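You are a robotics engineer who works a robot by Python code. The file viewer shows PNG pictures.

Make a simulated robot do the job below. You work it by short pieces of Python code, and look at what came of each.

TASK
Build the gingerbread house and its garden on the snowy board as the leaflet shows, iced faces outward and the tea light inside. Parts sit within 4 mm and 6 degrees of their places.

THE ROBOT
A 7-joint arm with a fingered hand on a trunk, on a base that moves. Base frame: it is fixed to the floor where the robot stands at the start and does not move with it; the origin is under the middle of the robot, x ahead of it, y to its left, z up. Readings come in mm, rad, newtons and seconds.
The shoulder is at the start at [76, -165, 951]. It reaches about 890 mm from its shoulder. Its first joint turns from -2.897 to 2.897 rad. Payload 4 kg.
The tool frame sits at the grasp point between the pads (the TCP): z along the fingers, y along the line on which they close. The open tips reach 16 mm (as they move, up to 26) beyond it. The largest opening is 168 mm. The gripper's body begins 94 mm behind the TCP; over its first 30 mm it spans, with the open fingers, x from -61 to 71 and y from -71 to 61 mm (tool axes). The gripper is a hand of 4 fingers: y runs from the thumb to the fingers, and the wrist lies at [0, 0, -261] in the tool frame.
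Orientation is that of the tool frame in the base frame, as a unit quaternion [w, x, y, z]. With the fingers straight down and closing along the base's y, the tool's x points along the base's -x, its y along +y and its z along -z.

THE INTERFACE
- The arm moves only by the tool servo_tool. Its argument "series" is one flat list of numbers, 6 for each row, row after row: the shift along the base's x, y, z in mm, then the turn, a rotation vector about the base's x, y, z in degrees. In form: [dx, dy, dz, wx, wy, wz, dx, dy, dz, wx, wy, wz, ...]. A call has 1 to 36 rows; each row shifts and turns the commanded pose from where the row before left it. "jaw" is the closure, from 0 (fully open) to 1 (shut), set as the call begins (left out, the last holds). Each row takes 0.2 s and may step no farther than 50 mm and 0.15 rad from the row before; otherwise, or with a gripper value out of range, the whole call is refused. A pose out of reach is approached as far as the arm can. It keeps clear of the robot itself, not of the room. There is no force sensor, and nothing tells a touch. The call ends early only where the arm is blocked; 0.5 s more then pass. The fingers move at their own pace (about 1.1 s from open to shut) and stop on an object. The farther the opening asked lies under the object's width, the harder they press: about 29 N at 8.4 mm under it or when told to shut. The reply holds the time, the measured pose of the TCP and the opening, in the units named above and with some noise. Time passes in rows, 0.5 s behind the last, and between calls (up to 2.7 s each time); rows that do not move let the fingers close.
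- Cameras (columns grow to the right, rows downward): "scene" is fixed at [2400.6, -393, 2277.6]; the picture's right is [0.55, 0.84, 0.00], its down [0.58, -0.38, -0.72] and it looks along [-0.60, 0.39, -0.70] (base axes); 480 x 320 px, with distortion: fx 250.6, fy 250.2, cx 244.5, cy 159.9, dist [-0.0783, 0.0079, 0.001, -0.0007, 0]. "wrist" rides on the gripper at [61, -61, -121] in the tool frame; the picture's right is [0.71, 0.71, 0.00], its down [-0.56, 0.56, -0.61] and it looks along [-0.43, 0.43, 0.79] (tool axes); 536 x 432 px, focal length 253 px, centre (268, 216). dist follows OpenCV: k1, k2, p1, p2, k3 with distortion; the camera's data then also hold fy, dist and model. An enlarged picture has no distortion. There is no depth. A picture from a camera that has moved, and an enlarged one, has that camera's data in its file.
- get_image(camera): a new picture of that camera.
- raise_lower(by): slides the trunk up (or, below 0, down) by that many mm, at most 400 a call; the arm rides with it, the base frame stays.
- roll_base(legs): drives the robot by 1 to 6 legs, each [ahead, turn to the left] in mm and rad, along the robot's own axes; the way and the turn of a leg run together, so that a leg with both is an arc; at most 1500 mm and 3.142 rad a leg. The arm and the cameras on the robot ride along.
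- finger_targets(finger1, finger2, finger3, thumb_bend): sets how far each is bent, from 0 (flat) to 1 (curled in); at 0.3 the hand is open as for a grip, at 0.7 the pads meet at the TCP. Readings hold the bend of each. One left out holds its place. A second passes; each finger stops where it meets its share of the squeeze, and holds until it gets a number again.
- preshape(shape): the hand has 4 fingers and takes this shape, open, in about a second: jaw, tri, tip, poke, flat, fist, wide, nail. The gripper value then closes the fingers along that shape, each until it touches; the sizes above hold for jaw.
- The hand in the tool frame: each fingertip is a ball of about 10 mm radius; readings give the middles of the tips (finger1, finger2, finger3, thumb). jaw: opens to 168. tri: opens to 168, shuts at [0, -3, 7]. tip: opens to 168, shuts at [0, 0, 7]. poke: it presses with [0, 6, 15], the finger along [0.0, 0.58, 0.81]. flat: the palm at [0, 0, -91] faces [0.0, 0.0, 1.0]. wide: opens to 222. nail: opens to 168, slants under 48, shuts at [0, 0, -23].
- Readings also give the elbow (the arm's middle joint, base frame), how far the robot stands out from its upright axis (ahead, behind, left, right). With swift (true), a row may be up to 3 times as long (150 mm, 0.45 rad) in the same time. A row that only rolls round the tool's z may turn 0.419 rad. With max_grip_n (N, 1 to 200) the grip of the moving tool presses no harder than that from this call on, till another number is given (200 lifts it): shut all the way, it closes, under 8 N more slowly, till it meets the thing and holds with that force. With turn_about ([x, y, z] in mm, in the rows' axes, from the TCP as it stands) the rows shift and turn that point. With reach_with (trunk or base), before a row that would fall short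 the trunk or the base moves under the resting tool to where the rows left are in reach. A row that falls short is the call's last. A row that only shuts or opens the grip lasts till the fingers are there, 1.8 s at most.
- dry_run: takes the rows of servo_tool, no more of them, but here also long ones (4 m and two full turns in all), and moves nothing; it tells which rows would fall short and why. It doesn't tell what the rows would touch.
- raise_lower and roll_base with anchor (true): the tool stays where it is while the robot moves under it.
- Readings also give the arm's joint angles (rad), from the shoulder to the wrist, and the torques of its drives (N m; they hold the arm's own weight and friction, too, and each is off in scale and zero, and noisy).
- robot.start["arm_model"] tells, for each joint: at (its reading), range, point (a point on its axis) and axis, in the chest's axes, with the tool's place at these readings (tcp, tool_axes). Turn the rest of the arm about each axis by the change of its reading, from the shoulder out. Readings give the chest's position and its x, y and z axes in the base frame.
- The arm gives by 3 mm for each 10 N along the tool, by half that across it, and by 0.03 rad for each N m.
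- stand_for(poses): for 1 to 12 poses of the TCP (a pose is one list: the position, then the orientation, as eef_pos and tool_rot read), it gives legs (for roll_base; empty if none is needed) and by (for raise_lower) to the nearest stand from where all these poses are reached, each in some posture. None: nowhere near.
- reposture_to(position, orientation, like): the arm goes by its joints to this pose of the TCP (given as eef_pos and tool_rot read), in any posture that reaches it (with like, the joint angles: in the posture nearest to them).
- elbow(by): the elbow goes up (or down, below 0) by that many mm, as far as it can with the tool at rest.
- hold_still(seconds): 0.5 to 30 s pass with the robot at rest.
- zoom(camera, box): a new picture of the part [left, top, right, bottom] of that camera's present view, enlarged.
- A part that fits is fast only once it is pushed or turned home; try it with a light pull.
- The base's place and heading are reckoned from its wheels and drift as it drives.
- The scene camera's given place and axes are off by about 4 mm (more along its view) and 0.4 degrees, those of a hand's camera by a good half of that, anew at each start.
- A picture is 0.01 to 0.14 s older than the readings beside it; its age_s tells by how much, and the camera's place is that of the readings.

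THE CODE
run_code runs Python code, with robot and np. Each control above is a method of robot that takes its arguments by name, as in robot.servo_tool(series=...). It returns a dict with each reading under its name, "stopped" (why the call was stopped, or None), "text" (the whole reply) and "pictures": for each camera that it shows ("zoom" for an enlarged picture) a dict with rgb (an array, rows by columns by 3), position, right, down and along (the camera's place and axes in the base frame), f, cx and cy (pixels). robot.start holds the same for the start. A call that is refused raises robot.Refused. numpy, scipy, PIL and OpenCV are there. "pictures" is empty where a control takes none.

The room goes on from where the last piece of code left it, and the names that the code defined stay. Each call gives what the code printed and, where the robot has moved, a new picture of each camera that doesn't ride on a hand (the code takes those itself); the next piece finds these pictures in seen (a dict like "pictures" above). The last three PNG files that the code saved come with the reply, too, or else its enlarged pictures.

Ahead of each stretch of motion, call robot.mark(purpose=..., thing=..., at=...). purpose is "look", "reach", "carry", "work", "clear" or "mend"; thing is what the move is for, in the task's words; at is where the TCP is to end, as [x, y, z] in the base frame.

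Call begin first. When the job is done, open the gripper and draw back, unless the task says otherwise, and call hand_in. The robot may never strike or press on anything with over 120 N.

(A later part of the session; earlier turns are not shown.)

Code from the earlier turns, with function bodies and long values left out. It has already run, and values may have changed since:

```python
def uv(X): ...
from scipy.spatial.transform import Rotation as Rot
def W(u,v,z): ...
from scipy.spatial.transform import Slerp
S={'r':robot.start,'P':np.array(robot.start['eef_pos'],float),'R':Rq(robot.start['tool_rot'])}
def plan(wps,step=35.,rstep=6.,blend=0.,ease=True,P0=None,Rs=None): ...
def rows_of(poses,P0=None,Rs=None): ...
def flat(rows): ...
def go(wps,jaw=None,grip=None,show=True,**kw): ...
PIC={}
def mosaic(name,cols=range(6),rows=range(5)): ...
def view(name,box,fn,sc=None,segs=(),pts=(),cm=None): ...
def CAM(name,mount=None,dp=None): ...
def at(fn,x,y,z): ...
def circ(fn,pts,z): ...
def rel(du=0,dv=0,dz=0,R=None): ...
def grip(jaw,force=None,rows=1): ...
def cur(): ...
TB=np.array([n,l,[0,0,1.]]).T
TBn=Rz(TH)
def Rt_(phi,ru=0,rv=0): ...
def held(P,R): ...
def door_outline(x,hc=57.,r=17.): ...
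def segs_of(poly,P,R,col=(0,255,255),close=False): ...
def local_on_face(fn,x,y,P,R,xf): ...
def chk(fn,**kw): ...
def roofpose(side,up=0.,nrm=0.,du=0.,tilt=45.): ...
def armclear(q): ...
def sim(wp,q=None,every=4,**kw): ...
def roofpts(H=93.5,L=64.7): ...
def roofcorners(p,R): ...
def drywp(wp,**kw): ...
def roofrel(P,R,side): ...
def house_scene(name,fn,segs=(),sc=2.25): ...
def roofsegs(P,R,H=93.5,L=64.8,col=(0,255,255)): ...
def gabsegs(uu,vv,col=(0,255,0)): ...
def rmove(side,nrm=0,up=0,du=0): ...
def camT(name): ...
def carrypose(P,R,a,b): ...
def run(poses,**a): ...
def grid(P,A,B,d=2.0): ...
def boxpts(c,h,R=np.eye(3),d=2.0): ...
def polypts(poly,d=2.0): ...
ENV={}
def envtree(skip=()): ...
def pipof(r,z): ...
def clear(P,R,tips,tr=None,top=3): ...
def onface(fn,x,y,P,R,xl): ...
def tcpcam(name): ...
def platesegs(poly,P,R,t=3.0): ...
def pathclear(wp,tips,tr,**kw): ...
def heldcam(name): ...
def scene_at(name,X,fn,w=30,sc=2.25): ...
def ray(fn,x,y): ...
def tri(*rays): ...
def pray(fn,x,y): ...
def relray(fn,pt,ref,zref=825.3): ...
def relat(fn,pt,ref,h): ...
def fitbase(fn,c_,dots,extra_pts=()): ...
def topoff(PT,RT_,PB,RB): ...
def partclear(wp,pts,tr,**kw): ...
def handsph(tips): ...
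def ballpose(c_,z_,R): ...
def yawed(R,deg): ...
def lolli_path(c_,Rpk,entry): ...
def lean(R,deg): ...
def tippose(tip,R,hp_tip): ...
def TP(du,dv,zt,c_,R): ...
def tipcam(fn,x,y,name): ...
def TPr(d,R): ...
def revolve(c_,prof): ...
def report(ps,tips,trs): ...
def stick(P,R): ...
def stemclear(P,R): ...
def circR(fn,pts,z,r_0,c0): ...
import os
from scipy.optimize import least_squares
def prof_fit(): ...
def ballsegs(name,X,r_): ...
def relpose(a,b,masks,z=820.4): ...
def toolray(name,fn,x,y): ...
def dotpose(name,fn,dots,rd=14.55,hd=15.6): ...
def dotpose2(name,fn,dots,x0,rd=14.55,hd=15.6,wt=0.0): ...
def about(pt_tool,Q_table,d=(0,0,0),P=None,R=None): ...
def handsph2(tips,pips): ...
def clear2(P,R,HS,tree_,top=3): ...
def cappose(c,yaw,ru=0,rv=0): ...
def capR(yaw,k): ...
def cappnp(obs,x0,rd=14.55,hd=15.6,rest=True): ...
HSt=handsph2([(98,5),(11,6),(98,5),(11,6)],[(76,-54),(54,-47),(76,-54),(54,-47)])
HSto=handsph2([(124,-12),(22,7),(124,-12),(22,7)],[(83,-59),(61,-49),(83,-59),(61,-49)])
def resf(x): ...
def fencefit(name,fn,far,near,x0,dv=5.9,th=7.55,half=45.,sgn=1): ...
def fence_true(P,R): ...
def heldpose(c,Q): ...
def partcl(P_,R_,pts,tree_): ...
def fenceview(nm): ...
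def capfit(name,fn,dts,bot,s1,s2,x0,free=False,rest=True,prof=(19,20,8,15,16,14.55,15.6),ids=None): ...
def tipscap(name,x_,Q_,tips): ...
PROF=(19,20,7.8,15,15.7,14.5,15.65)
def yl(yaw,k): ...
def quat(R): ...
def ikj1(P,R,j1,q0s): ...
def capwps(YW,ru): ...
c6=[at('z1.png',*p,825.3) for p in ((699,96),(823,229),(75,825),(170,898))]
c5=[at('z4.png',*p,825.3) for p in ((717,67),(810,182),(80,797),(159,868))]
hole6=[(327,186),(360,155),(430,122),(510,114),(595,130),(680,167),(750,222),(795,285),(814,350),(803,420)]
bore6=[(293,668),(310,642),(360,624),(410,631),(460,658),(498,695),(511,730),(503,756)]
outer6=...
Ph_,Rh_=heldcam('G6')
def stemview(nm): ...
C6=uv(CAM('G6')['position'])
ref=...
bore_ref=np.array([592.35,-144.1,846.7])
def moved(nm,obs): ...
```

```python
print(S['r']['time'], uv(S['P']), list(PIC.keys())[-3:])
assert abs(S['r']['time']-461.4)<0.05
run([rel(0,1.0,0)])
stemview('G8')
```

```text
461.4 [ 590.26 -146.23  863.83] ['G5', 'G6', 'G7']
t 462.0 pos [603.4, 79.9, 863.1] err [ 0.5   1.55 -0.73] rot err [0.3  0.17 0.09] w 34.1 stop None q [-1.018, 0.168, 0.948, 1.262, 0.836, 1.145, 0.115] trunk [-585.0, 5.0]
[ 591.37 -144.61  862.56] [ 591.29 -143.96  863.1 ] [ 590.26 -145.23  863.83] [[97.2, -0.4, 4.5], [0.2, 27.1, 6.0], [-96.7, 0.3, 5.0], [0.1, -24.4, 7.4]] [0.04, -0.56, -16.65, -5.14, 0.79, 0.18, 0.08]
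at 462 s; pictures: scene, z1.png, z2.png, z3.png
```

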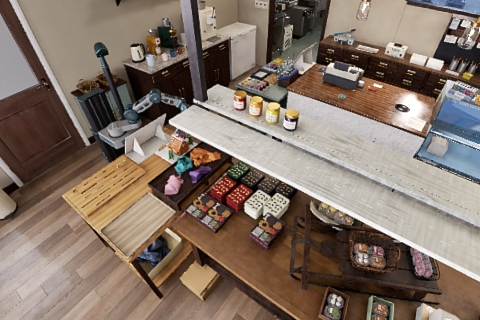

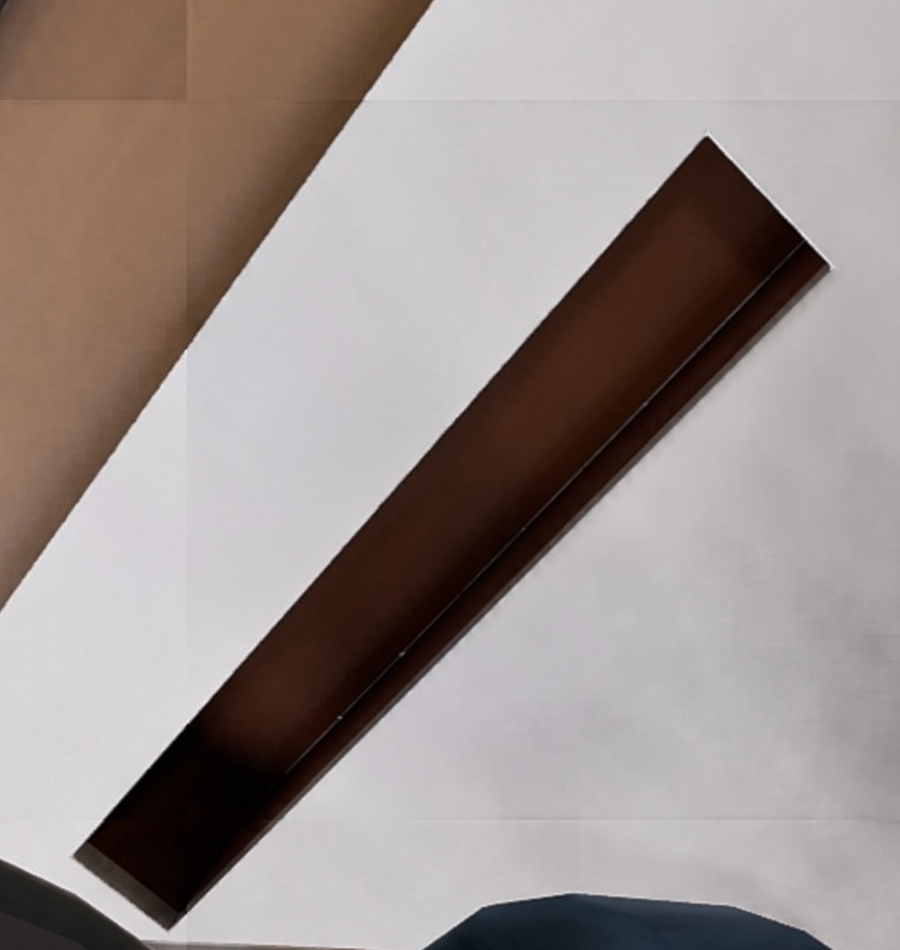

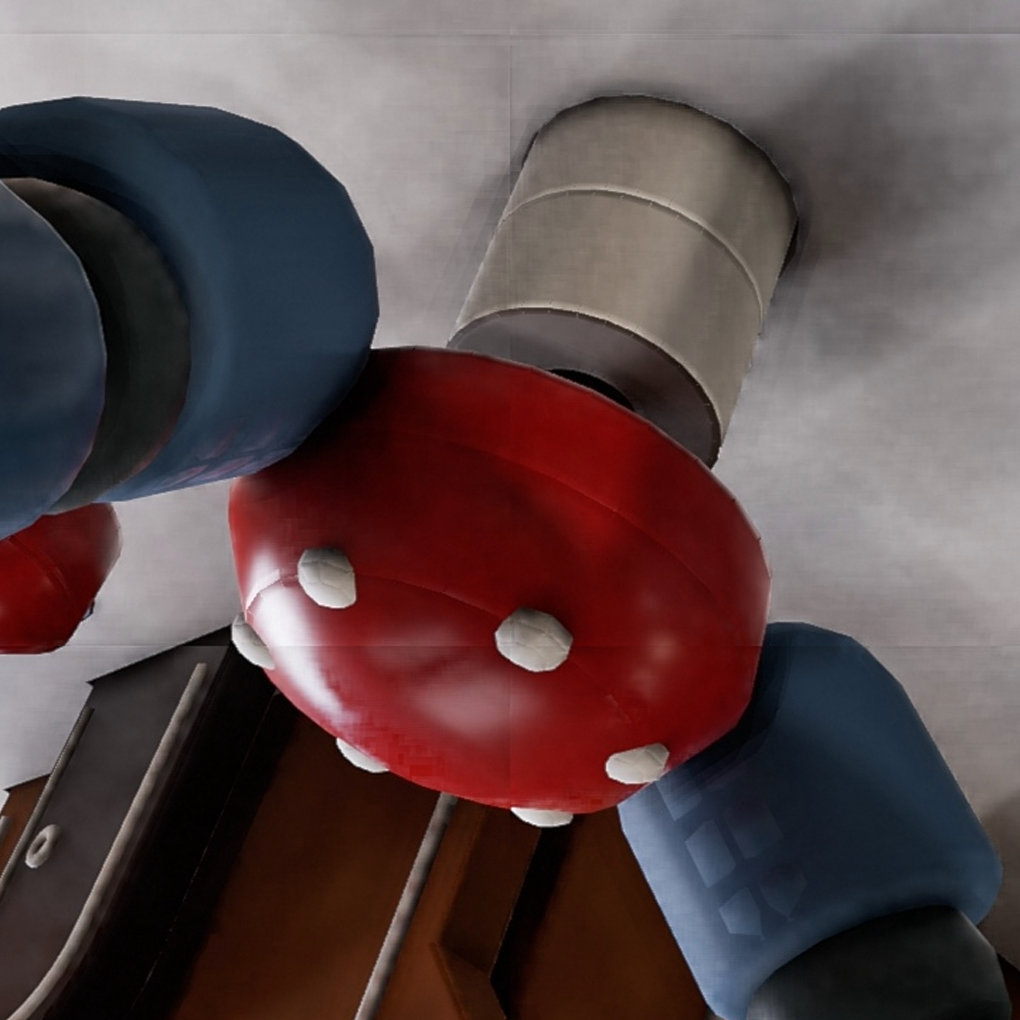

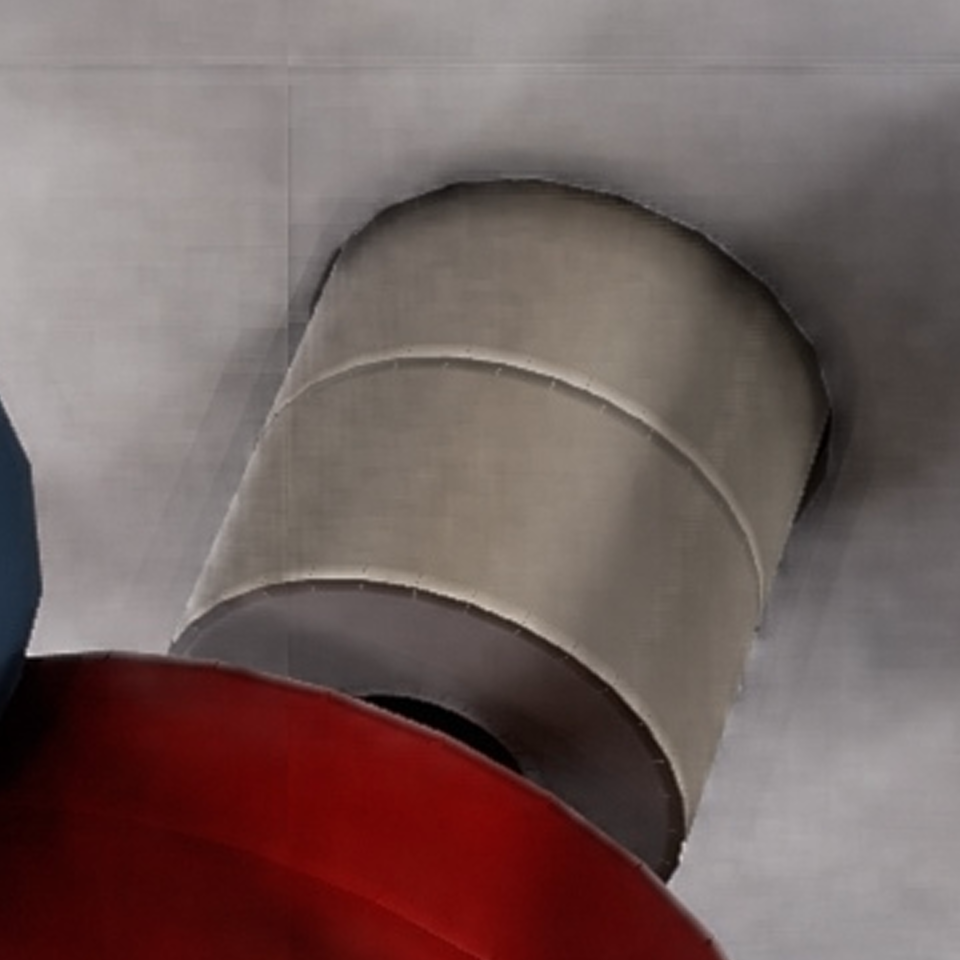

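```python
moved('G8',[('z1.png',(707,133)),('z1.png',(833,267)),('z1.png',(72,856)),('z1.png',(168,931)),('z3.png',(832,410)),('z3.png',(526,178)),('z2.png',(89,682))])
```

```text
camera moved [-0.92 -1.06 -2.85] [0.21, 0.25, 0.13, 0.08, 0.02, 0.19, 0.44] peg - bore [ 0.25 -0.79  1.46]
at 462 s; pictures: none, as the robot has not moved
```

```python
def moved(nm,obs,sig=0.15):
    rays=[pray(fn,*p) if p is not None else None for fn,p in obs]; C0=uv(CAM(nm)['position'])
    def res(x):
        Q=Rot.from_rotvec(x[3:],degrees=True).as_matrix()
        return np.r_[np.ravel([np.cross(X-x[:3],Q@r_[1])/0.08 for X,r_ in zip(ref,rays) if r_ is not None]),x[3:]/sig]
    s=least_squares(res,np.r_[C0,0,0,0]); Q=Rot.from_rotvec(s.x[3:],degrees=True).as_matrix()
    Ph_,Rh_=heldcam(nm); peg=s.x[:3]+Q@(Ph_-9*Rh_[:,2]-C0)
    print('camera moved',(s.x[:3]-C6).round(2),'rot',s.x[3:].round(2),'res',(np.abs(s.fun[:-3]).max()*0.08).round(2),'peg - bore',(peg-bore_ref).round(2)); return peg-bore_ref
moved('G8',[('z1.png',(707,133)),('z1.png',(833,267)),('z1.png',(72,856)),('z1.png',(168,931)),('z3.png',(832,410)),('z3.png',(526,178)),('z2.png',(89,682))])
view('G7',[160,62,250,157],'y1.png',sc=10); view('G7',[250,140,310,200],'y3.png',sc=16); view('G7',[208,140,328,260],'y2.png',sc=8.5)
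moved('G7',[('y1.png',(706,142)),('y1.png',(833,276)),('y1.png',(70,864)),('y1.png',(167,937)),('y3.png',(834,424)),('y3.png',(528,192)),('y2.png',(89,688))])
for f_ in ('y1.png','y2.png','y3.png'): os.remove(f_)
```

```text
camera moved [-1.62 -1.25 -2.7 ] rot [ 0.05 -0.07  0.21] res 0.09 peg - bore [ 0.07 -0.64  1.59]
camera moved [-1.72 -1.43 -3.41] rot [ 0.03 -0.1   0.09] res 0.07 peg - bore [-0.07 -1.13  1.2 ]
at 462 s; pictures: none, as the robot has not moved
```

```python
run([rel(0,0.4,-1.2),rel(0,0.4,-2.5),rel(0,0.4,-3.6)])
stemview('G9')
```

```text
t 462.8 pos [603.2, 79.8, 861.3] err [0.45 1.08 1.07] rot err [0.24 0.07 0.11] w 34.1 stop None q [-1.019, 0.169, 0.955, 1.26, 0.829, 1.143, 0.122] trunk [-585.0, 5.0]
[ 590.03 -144.05  860.4 ] [ 591.07 -143.98  861.3 ] [ 590.26 -144.83  860.23] [[97.2, -0.4, 4.5], [0.2, 27.1, 6.0], [-96.7, 0.3, 5.0], [0.1, -24.4, 7.4]] [-0.67, 0.43, -17.03, -4.77, 0.62, 0.03, 0.09]
at 463 s; pictures: scene, z1.png, z2.png, z3.png
```

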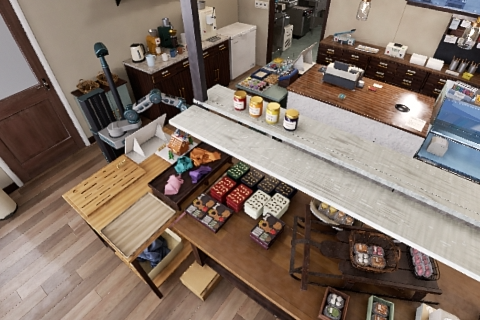

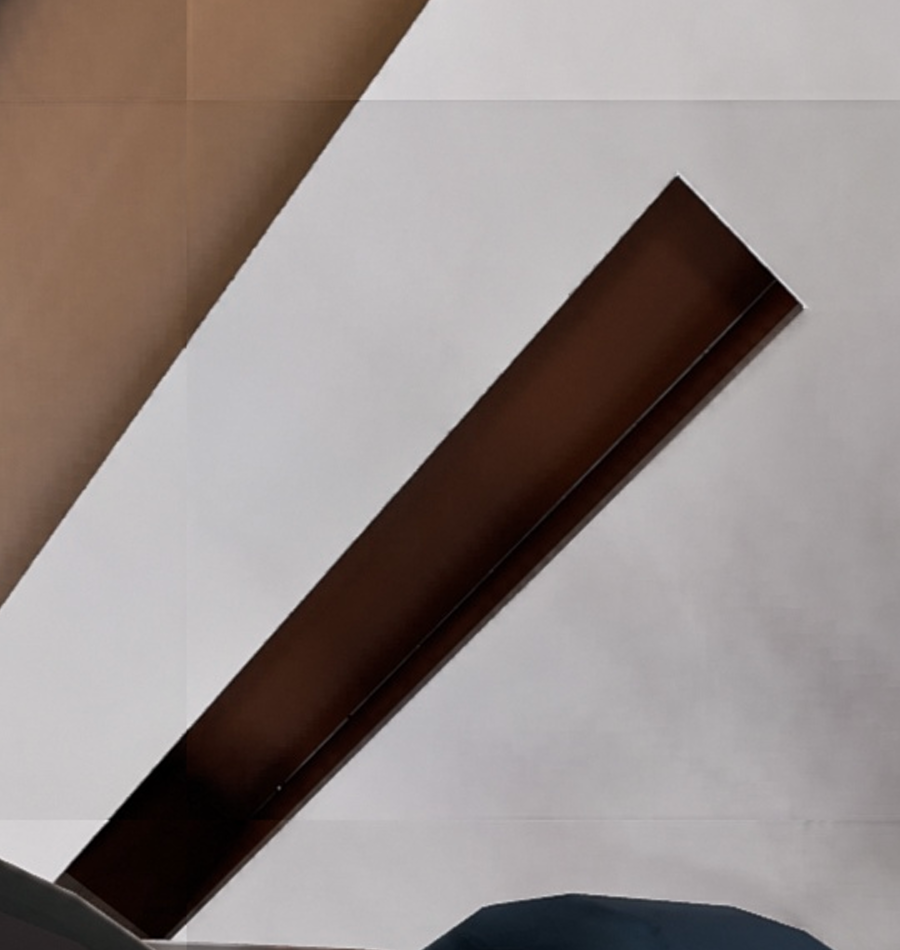

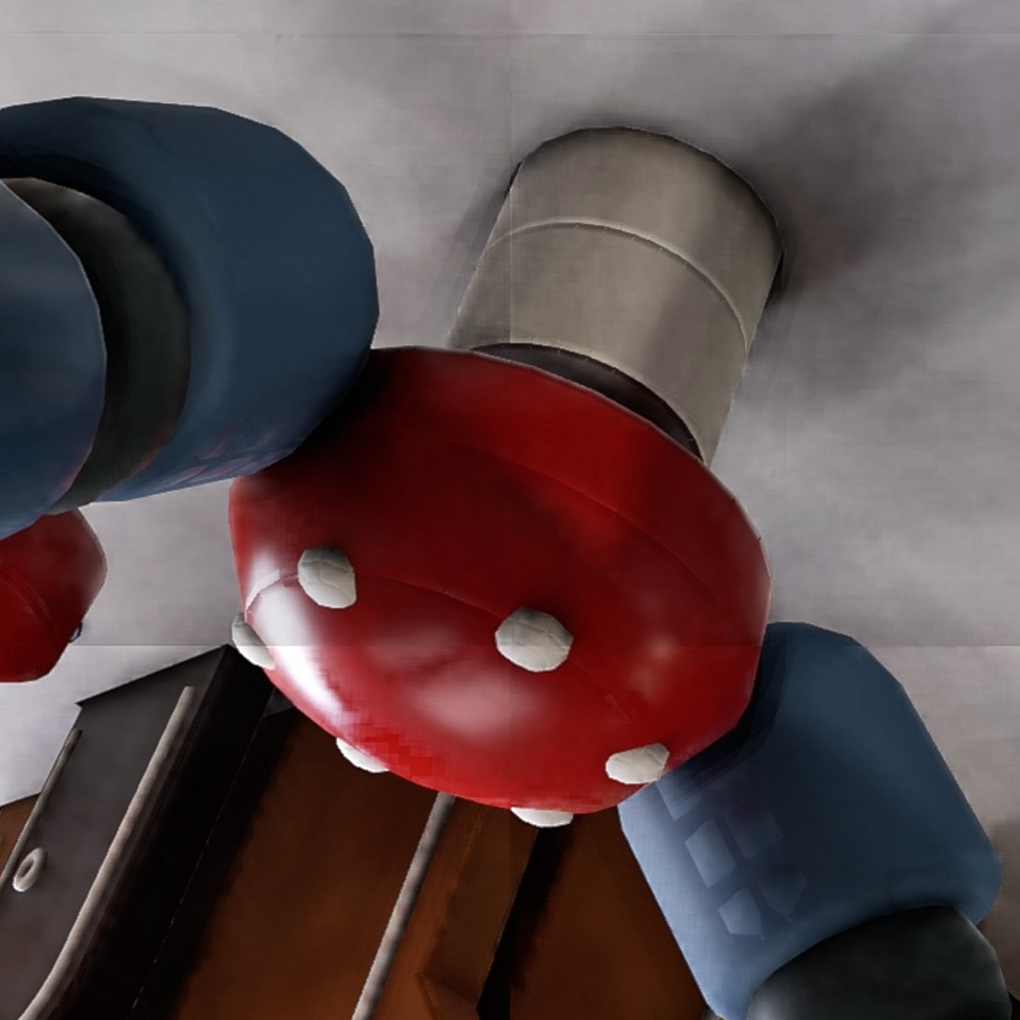

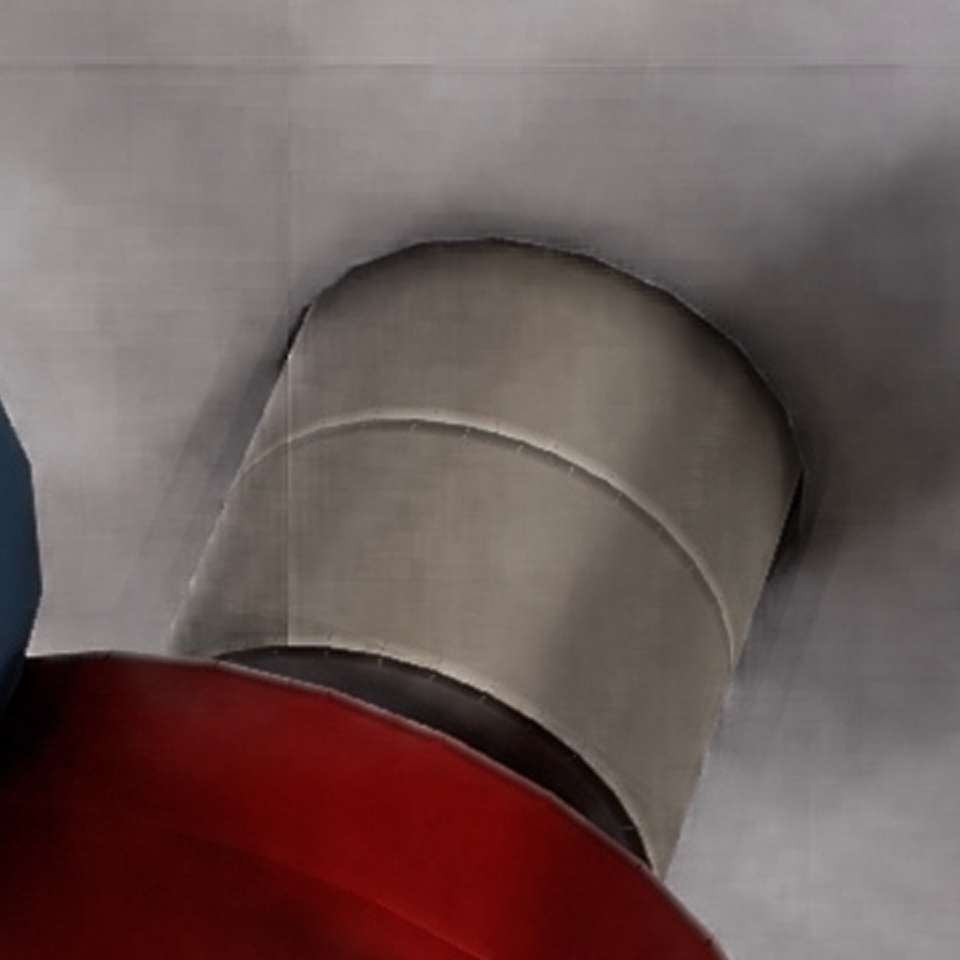

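```python
d_=moved('G9',[('z1.png',(678,174)),('z1.png',(805,308)),('z1.png',None),('z1.png',None),('z3.png',(803,470)),('z3.png',(495,238)),('z2.png',(77,704))])
assert abs(d_[0])<0.9 and abs(d_[1])<1.0
run([rel(0,0.0,-1.5),rel(0,0.1,-3.2),rel(0,0.1,-4.8),rel(0,0.2,-6.0)])
stemview('Ga')
```

```text
camera moved [-1.52 -0.56 -5.83] rot [ 0.06 -0.03  0.1 ] res 0.06 peg - bore [ 0.02 -0.21 -1.36]
t 464.0 pos [602.2, 79.7, 854.1] err [-0.48  0.79 -0.13] rot err [0.33 0.01 0.13] w 34.2 stop None q [-1.023, 0.176, 0.969, 1.258, 0.81, 1.133, 0.141] trunk [-585.0, 5.0]
[ 591.01 -142.43  851.99] [ 590.1  -143.72  854.1 ] [ 590.26 -144.63  854.23] [[97.2, -0.4, 4.5], [0.2, 27.1, 6.0], [-96.7, 0.3, 5.0], [0.1, -24.8, 6.1]] [-0.08, -0.38, -16.11, -4.62, 0.64, 0.16, 0.01]
at 464 s; pictures: scene, z1.png, z2.png, z3.png
```

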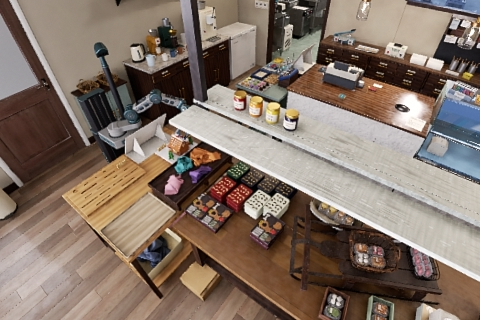

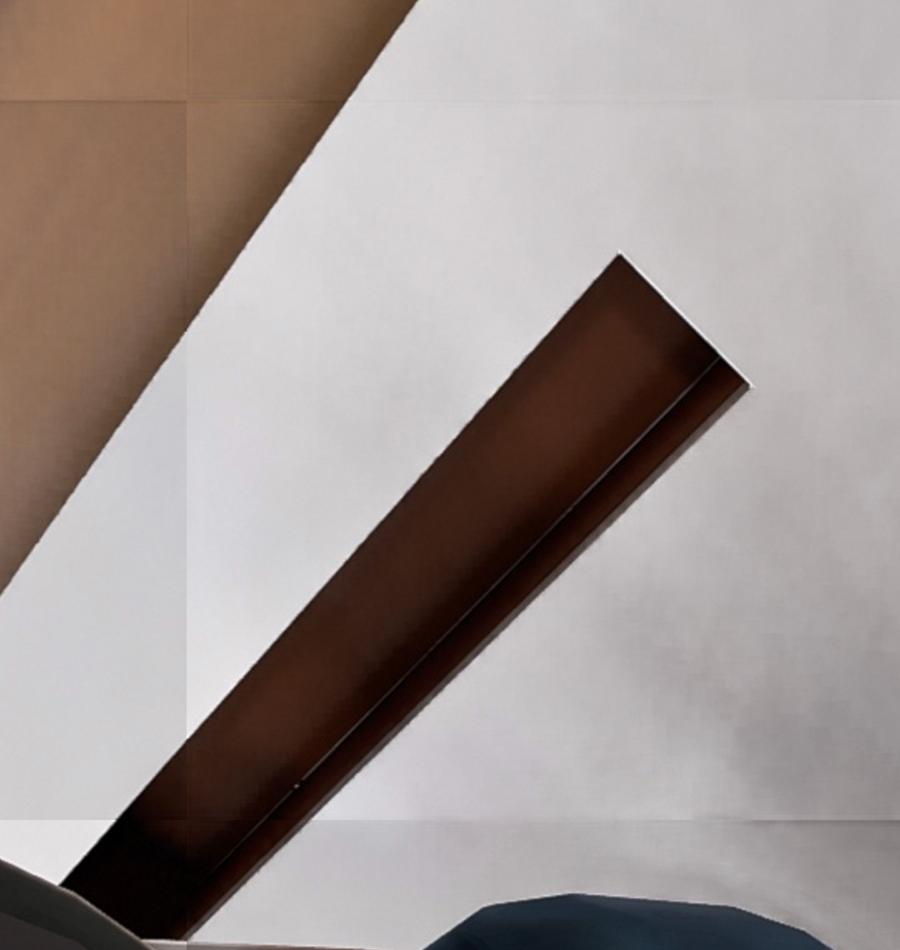

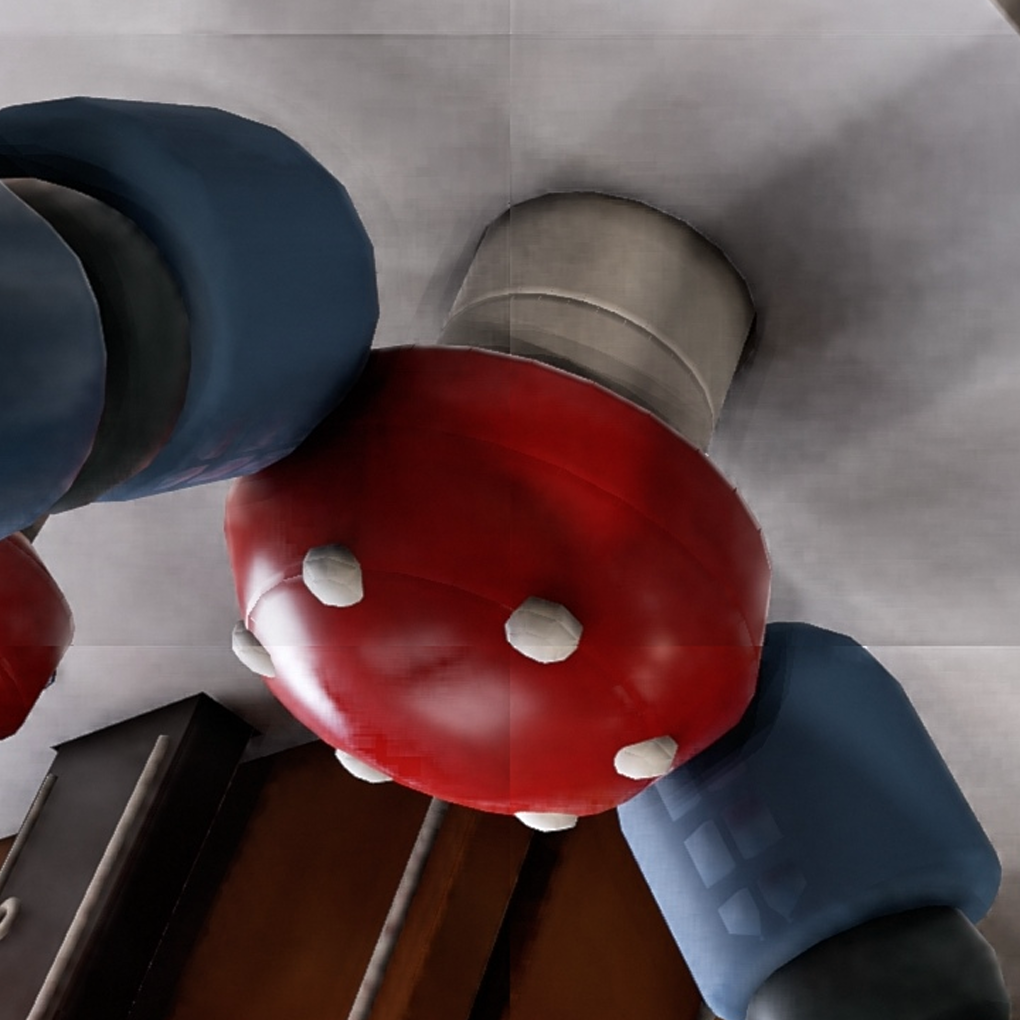

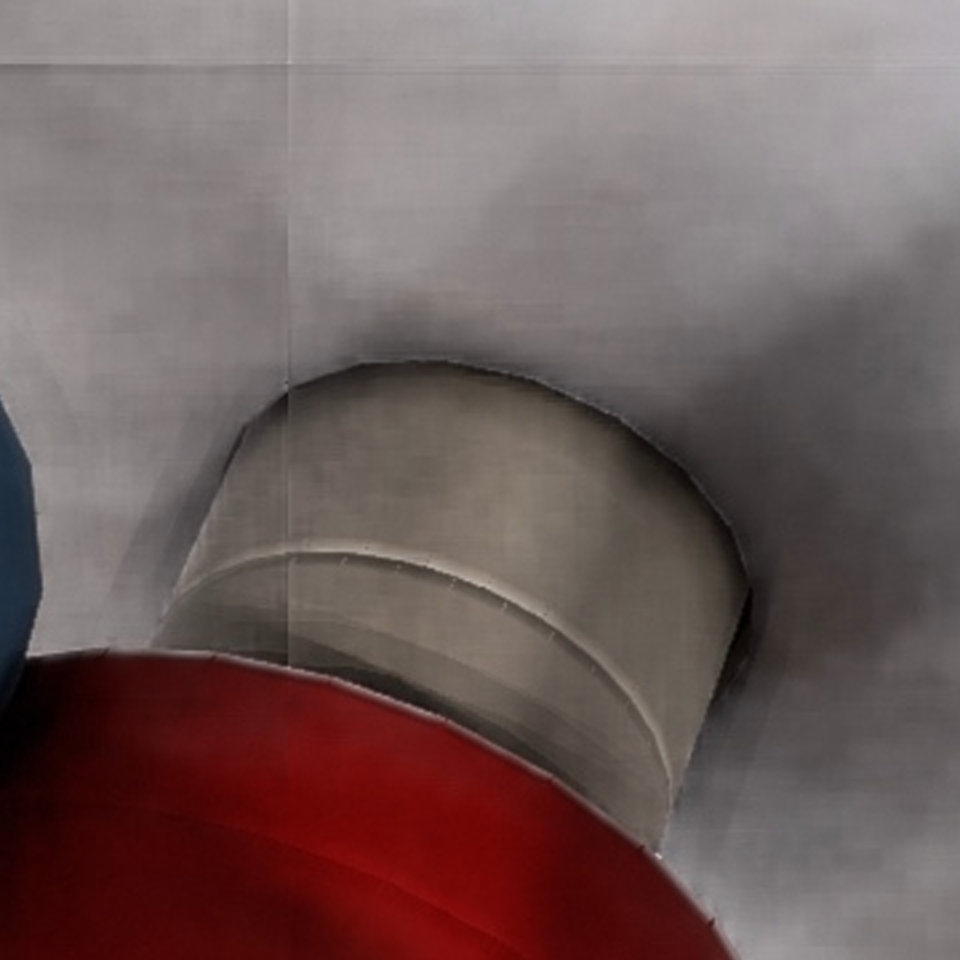

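```python
d_=moved('Ga',[('z1.png',(620,252)),('z1.png',(752,387)),('z1.png',None),('z1.png',None),('z3.png',(751,587)),('z3.png',(438,360)),('z2.png',(52,747))])
botA=[(385,347),(415,345),(470,348),(530,362),(600,391),(660,424),(715,467),(752,512)]
dtsA=[(333,575),(543,630),(646,757),None,None,(256,648)]
Ph_,Rh_=heldcam('Ga'); rv_=Rot.align_vectors([Rh_[:,2]],[[0,0,1]])[0].as_rotvec(degrees=True)
xa,Qa=capfit('Ga','z2.png',dtsA,botA,[(490,450),(560,475),(620,505)],[(375,575),(430,583),(490,605)],[*Ph_,rv_[0],rv_[1],2.9],prof=PROF,rest=False)
Rt=TBn.T@PIC['Ga']['Rt']; sh=xa[:3]+Rt@(0.5*np.array([-0.4,0.42,0.82]))-Ph_; print('shift in hand',sh.round(2),'base above stem top',(d_+9*Rh_[:,2]+sh).round(2))
assert (d_+9*Rh_[:,2]+sh)[2]<3.5
robot.mark(purpose='clear',thing='mushroom cap',at=list(map(float,S['P']+np.array([0,0,60]))))
grip(1-50/168,10)
mosaic('Gb',cols=range(1,4),rows=range(0,4)); view('Gb',[208,140,328,260],'z2.png',sc=8.5); view('Gb',[160,62,250,157],'z1.png',sc=10)
```

```text
camera moved [ -1.88   0.06 -12.35] rot [ 0.07 -0.14  0.19] res 0.14 peg - bore [ 0.21  0.67 -7.78]
base [ 591.22 -143.64  844.78] tilt 2.6 az -78.7 spin 2.87 [] res 0.19
shift in hand [-0.42 -0.34 -0.81] base above stem top [-0.27 -0.35  0.38]
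t 465.4 pos [602.2, 79.8, 853.6] err [-0.48  0.89 -0.63] rot err [0.3  0.17 0.09] w 50.2 stop None q [-1.025, 0.176, 0.969, 1.26, 0.808, 1.131, 0.143] trunk [-585.0, 5.0]
   tips [[123.5, -0.2, -11.7], [0.1, 35.3, 7.0], [-122.8, 0.1, -11.3], [-0.6, -34.6, 7.0]] [0.06, 0.58, 0.06, 0.58]
at 465 s; pictures: scene, z2.png, z1.png
```

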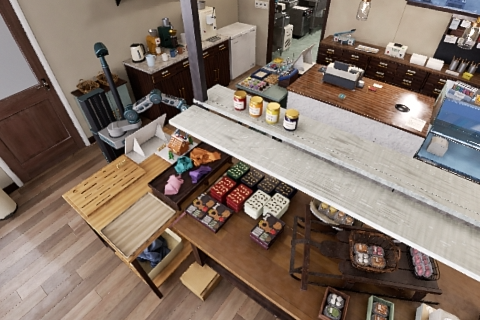

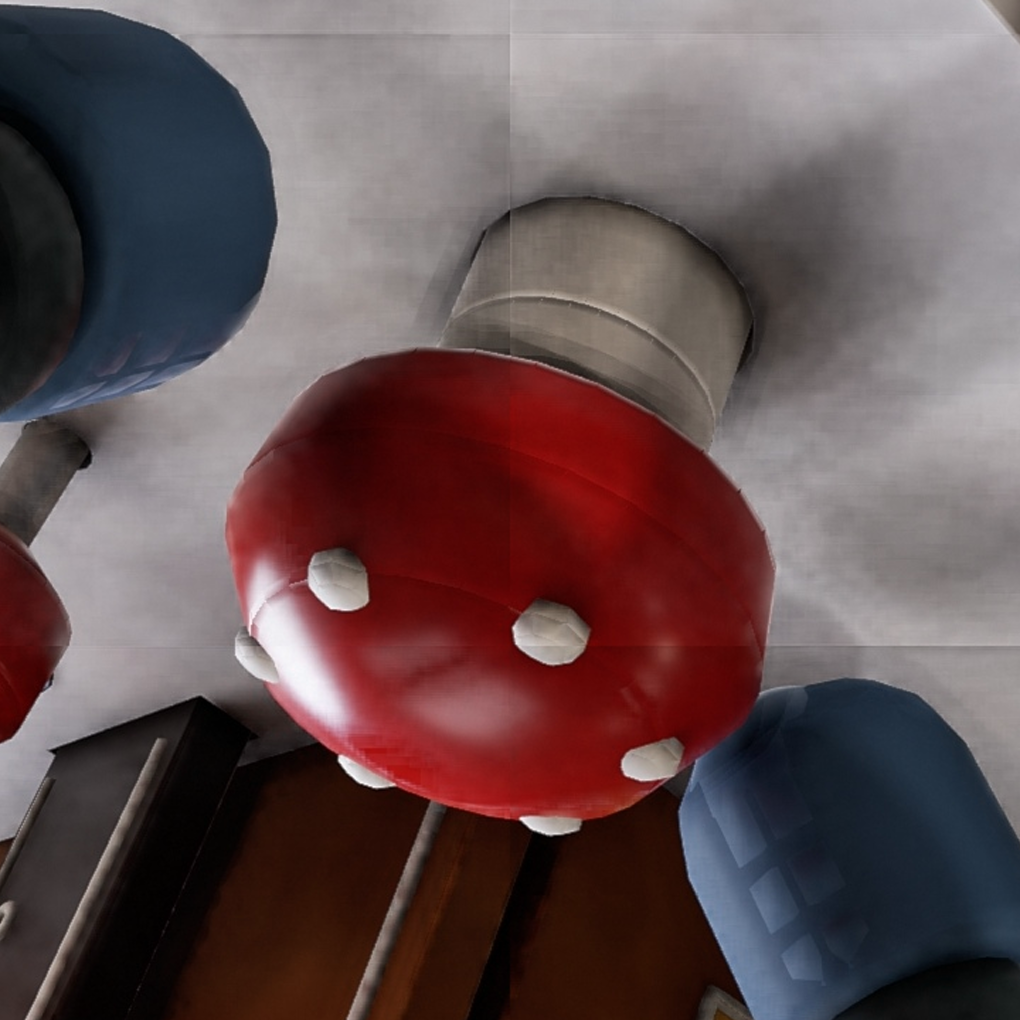

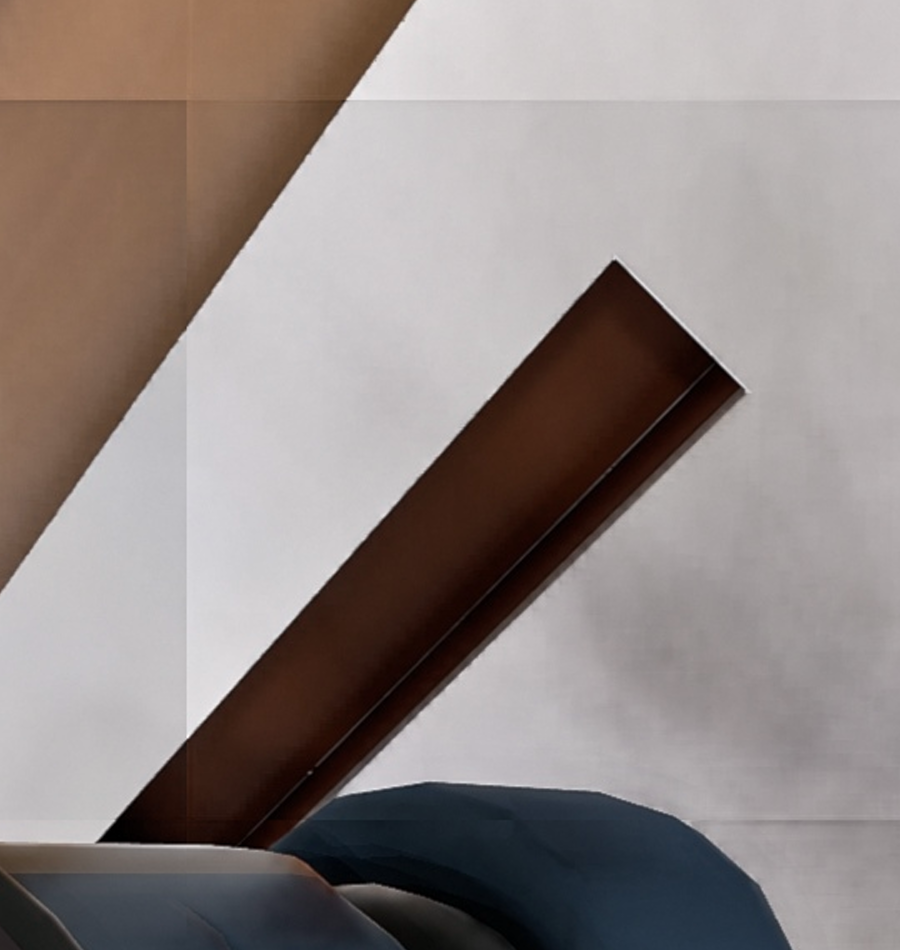

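```python
xb,Qb=capfit('Gb','z2.png',[(338,579),(551,632),(653,759),None,None,(258,654)],[(325,374),(365,356),(430,348),(490,353),(560,372),(620,401),(680,437),(735,484)],[(280,442),(350,423),(490,448),(560,472),(620,503)],[(380,577),(440,585),(500,608)],xa,prof=PROF,rest=False)
ENV['cap']=revolve((591.8,-143.8),[(0,847),(19,847),(20,855),(15,863),(0,867.5)])
trd=envtree(skip=('board','table','fence2'))
for ru in (0,-3,-5):
    R_=Rt_(-90.6,ru,0); Rt_t=TBn.T@R_
    for dv in (0,-4):
        P_=np.array([535.3,-171+dv,848.3])-Rt_t@[0,0,6.5]
        HSm=handsph2([(111,-3),(19,7),(111,-3),(19,7)],[(80,-56),(59,-48),(80,-56),(59,-48)])
        print('FL',ru,dv,clear2(P_,R_,HSt,trd,4),'\n      mid',clear2(P_,R_,HSm,trd,3),'\n      open',clear2(P_,R_,HSto,trd,3))
    P_=np.array([413.2,-666,848.5])-Rt_t@[0,0,6.5]
    print('rack',ru,[clear2(P_+[0,0,dz],R_,HSto,trd,1)[0] for dz in (0,20,35)])
```

```text
base [ 591.41 -143.23  844.79] tilt 1.4 az -90.2 spin 2.87 [] res 0.42
FL 0 0 [(7.7, 'f3 dist 0.1', 'fenceR'), (12.4, 'f2 dist 0.3', 'cap'), (14.7, 'f2 dist 1.0', 'roof1'), (27.6, 'body', 'leaflet')] 
      mid [(-5.1, 'f3 dist 0.0', 'fenceR'), (8.0, 'f2 dist 0.2', 'cap'), (10.3, 'f2 dist 1.0', 'roof1')] 
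      open [(-3.2, 'f3 dist 0.0', 'fenceR'), (6.3, 'f2 dist 0.2', 'cap'), (8.9, 'f2 dist 1.0', 'roof1')]
FL 0 -4 [(3.7, 'f3 dist 0.1', 'fenceR'), (13.9, 'f2 dist 1.0', 'roof1'), (14.9, 'f2 dist 0.3', 'cap'), (27.6, 'body', 'leaflet')] 
      mid [(-9.0, 'f3 dist 0.0', 'fenceR'), (9.3, 'f2 dist 1.0', 'roof1'), (10.7, 'f2 dist 0.3', 'cap')] 
      open [(-3.2, 'f3 dist 0.0', 'fenceR'), (7.6, 'f2 dist 1.0', 'roof1'), (9.2, 'f2 dist 0.2', 'cap')]
rack 0 [(23.6, 'f1 dist 1.0', 'leaflet'), (14.6, 'f1 dist 1.0', 'leaflet'), (8.2, 'f1 dist 0.9', 'leaflet')]
FL -3 0 [(8.1, 'f3 dist 0.0', 'fenceR'), (11.8, 'f2 dist 0.4', 'cap'), (15.4, 'f2 dist 1.0', 'roof1'), (27.6, 'body', 'leaflet')] 
      mid [(-3.4, 'f3 dist 0.0', 'fenceR'), (7.4, 'f2 dist 0.3', 'cap'), (11.3, 'f2 dist 1.0', 'roof1')] 
      open [(3.3, 'f3 dist 0.0', 'fenceR'), (5.9, 'f2 dist 0.2', 'cap'), (9.9, 'f2 dist 1.0', 'roof1')]
FL -3 -4 [(4.1, 'f3 dist 0.0', 'fenceR'), (14.2, 'f2 dist 0.4', 'cap'), (14.4, 'f2 dist 1.0', 'roof1'), (27.6, 'body', 'leaflet')] 
      mid [(-6.1, 'f3 dist 0.0', 'fenceR'), (10.0, 'f2 dist 1.0', 'roof1'), (10.0, 'f2 dist 0.3', 'cap')] 
      open [(3.3, 'f3 dist 0.0', 'fenceR'), (8.5, 'f2 dist 1.0', 'roof1'), (8.7, 'f2 dist 0.2', 'cap')]
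rack -3 [(22.9, 'f1 prox', 'leaflet'), (15.1, 'f1 prox', 'leaflet'), (8.4, 'f1 dist 1.0', 'leaflet')]
FL -5 0 [(8.4, 'f3 dist 0.0', 'fenceR'), (11.3, 'f2 dist 0.5', 'cap'), (16.0, 'f2 dist 1.0', 'roof1'), (27.6, 'body', 'leaflet')] 
      mid [(-0.4, 'f3 dist 0.0', 'fenceR'), (7.0, 'f2 dist 0.3', 'cap'), (11.9, 'f2 dist 1.0', 'roof1')] 
      open [(5.5, 'f2 dist 0.2', 'cap'), (7.5, 'f3 dist 0.0', 'fenceR'), (10.6, 'f2 dist 1.0', 'roof1')]
FL -5 -4 [(4.4, 'f3 dist 0.0', 'fenceR'), (13.7, 'f2 dist 0.4', 'cap'), (14.9, 'f2 dist 1.0', 'roof1'), (27.6, 'body', 'leaflet')] 
      mid [(-2.3, 'f3 dist 0.0', 'fenceR'), (9.6, 'f2 dist 0.3', 'cap'), (10.5, 'f2 dist 1.0', 'roof1')] 
      open [(7.5, 'f3 dist 0.0', 'fenceR'), (8.4, 'f2 dist 0.2', 'cap'), (9.1, 'f2 dist 1.0', 'roof1')]
rack -5 [(22.2, 'f1 prox', 'leaflet'), (14.6, 'f1 prox', 'leaflet'), (8.9, 'f1 dist 1.0', 'leaflet')]
at 465 s; pictures: none, as the robot has not moved
```

```python
Rg=Rt_(-91.05,-4,0); Pg=np.array([413.0,-664.8,848.8])-(TBn.T@Rg)@[0,0,6.5]; print(Pg)
R_now=S['R']; P_=uv(S['P']); sl=Slerp([0,1],Rot.from_matrix([R_now,Rg])); Rk_=lambda k: sl(k).as_matrix()
tre=envtree(skip=('board','table'))
wA=[(TB@(P_+[0,1,30]),R_now,14),(TB@(P_+[-3,0,70]),Rk_(0.1),24),(W(578,-155,990),Rk_(0.35),34)]
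wB=[(W(566,-255,1025),Rk_(0.7),40),(W(570,-400,995),Rk_(0.92),44),(W(582,-570,950),Rg,45),(W(555,-720,925),Rg,45),(W(460,-722,902),Rg,42),(TB@(Pg+[0,-32,36]),Rg,30),(TB@(Pg+[0,-8,20]),Rg,14)]
ps=plan(wA+wB,blend=1.0); print(len(ps))
HSx=handsph2([(124,-12),(35,7),(124,-12),(35,7)],[(83,-59),(68,-51),(83,-59),(68,-51)])
for P1,R1 in ps: print(uv(P1).round(),clear2(uv(P1),R1,HSx,tre,2))
print(robot.dry_run(series=flat(rows_of(ps[:36])))['text'].split('\n')[0][:200])
q_=sim(wA+wB,blend=1.0)
```

```text
[ 413.   -664.35  855.28]
28
[ 590. -145.  858.] [(4.0, 'f2 dist 0.0', 'cap'), (7.1, 'f4 dist 0.0', 'cap')]
[ 590. -144.  866.] [(4.6, 'f2 dist 0.0', 'cap'), (7.1, 'f4 dist 0.0', 'cap')]
[ 590. -144.  880.] [(11.6, 'f2 dist 0.0', 'cap'), (14.2, 'f4 dist 0.0', 'cap')]
[ 589. -144.  900.] [(15.5, 'f3 dist 0.1', 'ridge'), (15.9, 'f2 dist 0.0', 'gables')]
[ 586. -146.  925.] [(20.0, 'f3 dist 0.1', 'ridge'), (28.7, 'f2 dist 0.0', 'roof1')]
[ 583. -150.  954.] [(37.5, 'f3 dist 0.1', 'ridge'), (46.4, 'f2 dist 0.0', 'roof1')]
[ 578. -165.  981.] [(45.2, 'f4 prox', 'leaflet'), (55.2, 'f2 dist 0.0', 'roof1')]
[ 574. -191. 1001.] [(31.9, 'f4 dist 1.0', 'leaflet'), (44.6, 'f2 dist 0.0', 'ridge')]
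[ 570. -227. 1013.] [(24.6, 'f4 dist 1.0', 'leaflet'), (24.7, 'f2 dist 0.0', 'ridge')]
[ 567. -267. 1018.] [(22.2, 'f4 dist 1.0', 'leaflet'), (26.9, 'f2 dist 0.0', 'ridge')]
[ 567. -309. 1014.] [(22.3, 'f4 dist 1.0', 'leaflet'), (49.3, 'f2 dist 0.1', 'ridge')]
[ 568. -351. 1005.] [(25.4, 'f4 dist 1.0', 'leaflet'), (43.5, 'f1 dist 0.1', 'ridge')]
[ 570. -394.  995.] [(30.8, 'f4 dist 1.0', 'leaflet'), (38.2, 'f1 dist 0.0', 'ridge')]
[ 573. -437.  985.] [(37.7, 'f4 prox', 'leaflet'), (42.5, 'cam', 'leaflet')]
[ 576. -481.  974.] [(39.5, 'cam', 'leaflet'), (44.7, 'f4 prox', 'leaflet')]
[ 578. -524.  962.] [(38.4, 'cam', 'leaflet'), (51.7, 'f4 prox', 'leaflet')]
[ 578. -567.  952.] [(36.5, 'cam', 'leaflet'), (55.4, 'f4 prox', 'leaflet')]
[ 574. -611.  943.] [(32.4, 'cam', 'leaflet'), (63.2, 'f4 prox', 'leaflet')]
[ 567. -654.  936.] [(28.1, 'cam', 'leaflet'), (83.7, 'body', 'leaflet')]
[ 554. -691.  928.] [(43.8, 'cam', 'leaflet'), (100.3, 'body', 'leaflet')]
[ 530. -714.  920.] [(57.4, 'cam', 'leaflet'), (82.5, 'f4 dist 0.1', 'fence2')]
[ 495. -720.  911.] [(51.4, 'f4 dist 0.1', 'fence2'), (61.7, 'cam', 'leaflet')]
[ 460. -715.  902.] [(26.3, 'f4 dist 0.0', 'fence2'), (60.3, 'f1 dist 0.1', 'fence2')]
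[ 433. -706.  895.] [(20.3, 'f4 dist 0.0', 'fence2'), (46.0, 'f1 dist 0.9', 'leaflet')]
[ 418. -693.  888.] [(23.8, 'f4 dist 0.0', 'fence2'), (30.2, 'f1 dist 0.9', 'leaflet')]
[ 413. -682.  882.] [(21.4, 'f1 dist 0.9', 'leaflet'), (23.9, 'f2 dist 0.0', 'fence2')]
[ 413. -675.  877.] [(19.2, 'f1 dist 1.0', 'leaflet'), (22.2, 'f2 dist 0.0', 'fence2')]
[ 413. -672.  875.] [(18.4, 'f1 dist 1.0', 'leaflet'), (21.7, 'f2 dist 0.0', 'fence2')]
every row is in reach
0 [ 590.24 -144.51  857.51] [-1.02  0.17  0.96  1.26  0.82  1.14  0.13] 0.0 leaflet 115
4 [ 586.33 -145.96  925.01] [-0.98  0.11  0.8   1.29  0.97  1.23 -0.02] 0.0 leaflet 135
8 [ 569.61 -227.32 1013.49] [-1.04  0.45  0.28  1.7   0.6   1.23  0.04] 0.0 leaflet 115
12 [ 570.2  -394.35  995.42] [-0.83  0.79  0.01  2.08  0.22  1.05 -0.13] 0.0 leaflet 111
16 [ 578.13 -567.14  952.07] [-0.49  0.94  0.1   2.13  0.1   0.88 -0.51] 0.0 leaflet 116
20 [ 529.98 -713.75  919.79] [-0.21  1.05  0.21  2.11  0.06  0.76 -0.87] 0.0 leaflet 149
24 [ 418.15 -692.86  888.39] [-0.19  1.33  0.05  2.48  0.03  0.55 -1.13] 0.0 leaflet 120
end [ 412.86 -672.12  875.28] [-0.22  1.35  0.05  2.55  0.03  0.48 -1.12] 0.0 103
at 465 s; pictures: scene
```

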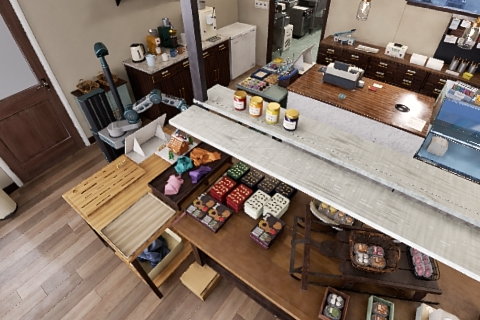

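```python
robot.mark(purpose='clear',thing='mushroom cap',at=list(map(float,TB@(P_+[-3,0,70]))))
go([(TB@(P_+[0,1,28]),R_now,13),(TB@(P_+[-3,0,70]),Rk_(0.1),24)],blend=0.5)
mosaic('Gc',cols=range(1,5),rows=range(0,4)); view('Gc',[0,0,536,432],'z1.png',sc=2)
wB2=[(W(578,-158,992),Rk_(0.38),36)]+wB
ps=plan(wB2,blend=1.0); print(len(ps),min(clear2(uv(P1),R1,HSx,tre,1)[0] for P1,R1 in ps))
print(robot.dry_run(series=flat(rows_of(ps+[(TB@Pg,Rg)])))['text'].split('\n')[0][:200])
```

```text
t 467.1 pos [600.3, 79.6, 924.2] err [ 0.62  1.8  -0.03] rot err [-0.05 -0.21  0.41] w 50.2 stop None q [-0.949, 0.059, 0.827, 1.248, 1.018, 1.241, -0.058] trunk [-585.0, 5.0]
24 (18.4, 'f1 dist 1.0', 'leaflet')
every row is in reach
at 467 s; pictures: scene, z1.png
```

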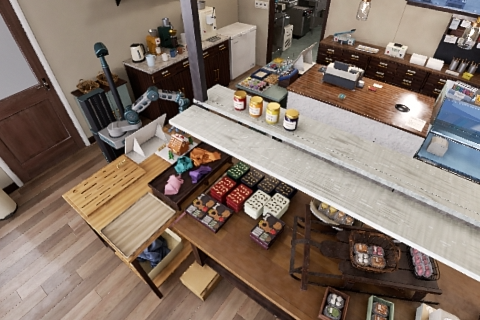

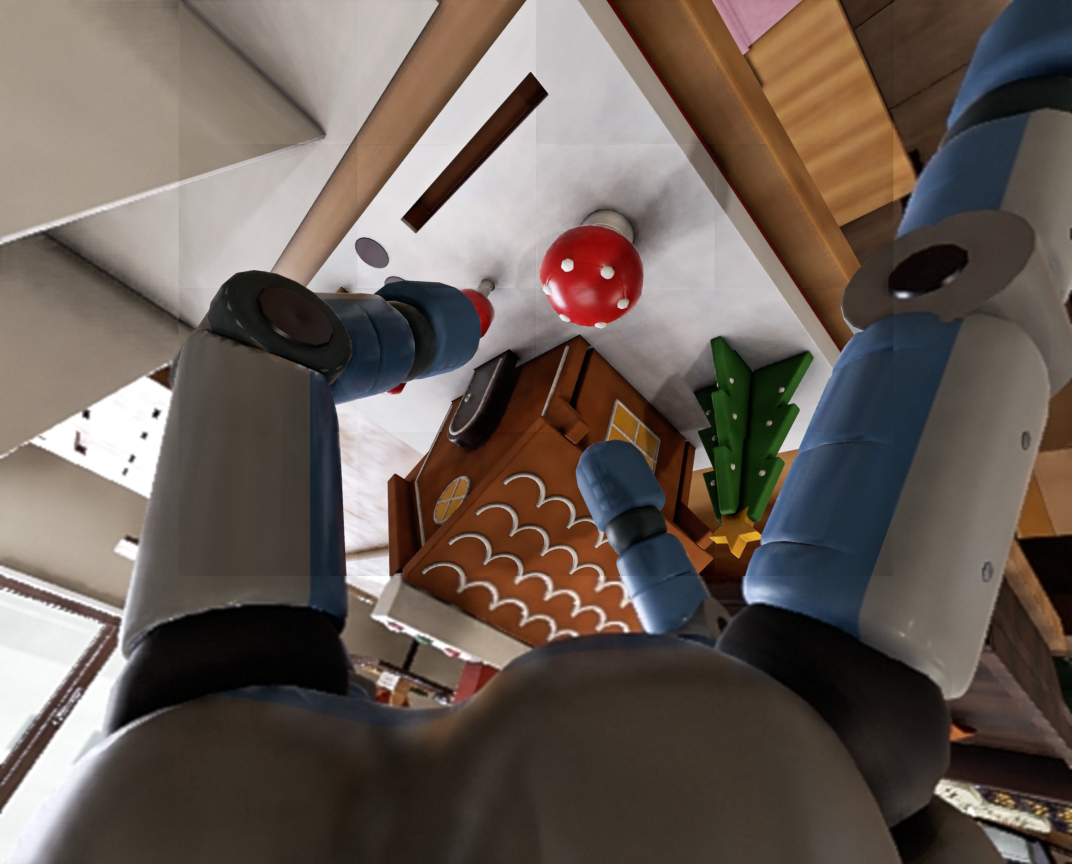

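```python
robot.mark(purpose='reach',thing='fence',at=list(map(float,TB@Pg)))
run(ps,jaw=1-32/168,max_grip_n=12)
mosaic('H0',cols=range(1,5),rows=range(0,4))
view('H0',[0,0,536,432],'z2.png',sc=2)
view('H0',[200,100,360,260],'z1.png',sc=6)
print(tcpcam('H0'),cur(),uv(S['P']),S['r']['fingertips'])
```

```text
t 472.4 pos [629.0, -475.0, 875.9] err [0.69 2.12 0.62] rot err [ 0.14 -0.1   0.03] w 33.1 stop None q [-0.412, 1.55, 0.126, 2.433, 0.031, 0.522, -1.126] trunk [-585.0, 5.0]
[ 413.66 -670.41  873.46] [ 414.28 -670.4   875.9 ] [ 412.86 -672.12  875.28] [[123.5, -0.8, -13.1], [0.9, 25.7, 7.8], [-123.7, 0.1, -13.2], [0.0, -25.6, 5.3]]
at 472 s; pictures: scene, z2.png, z1.png
```

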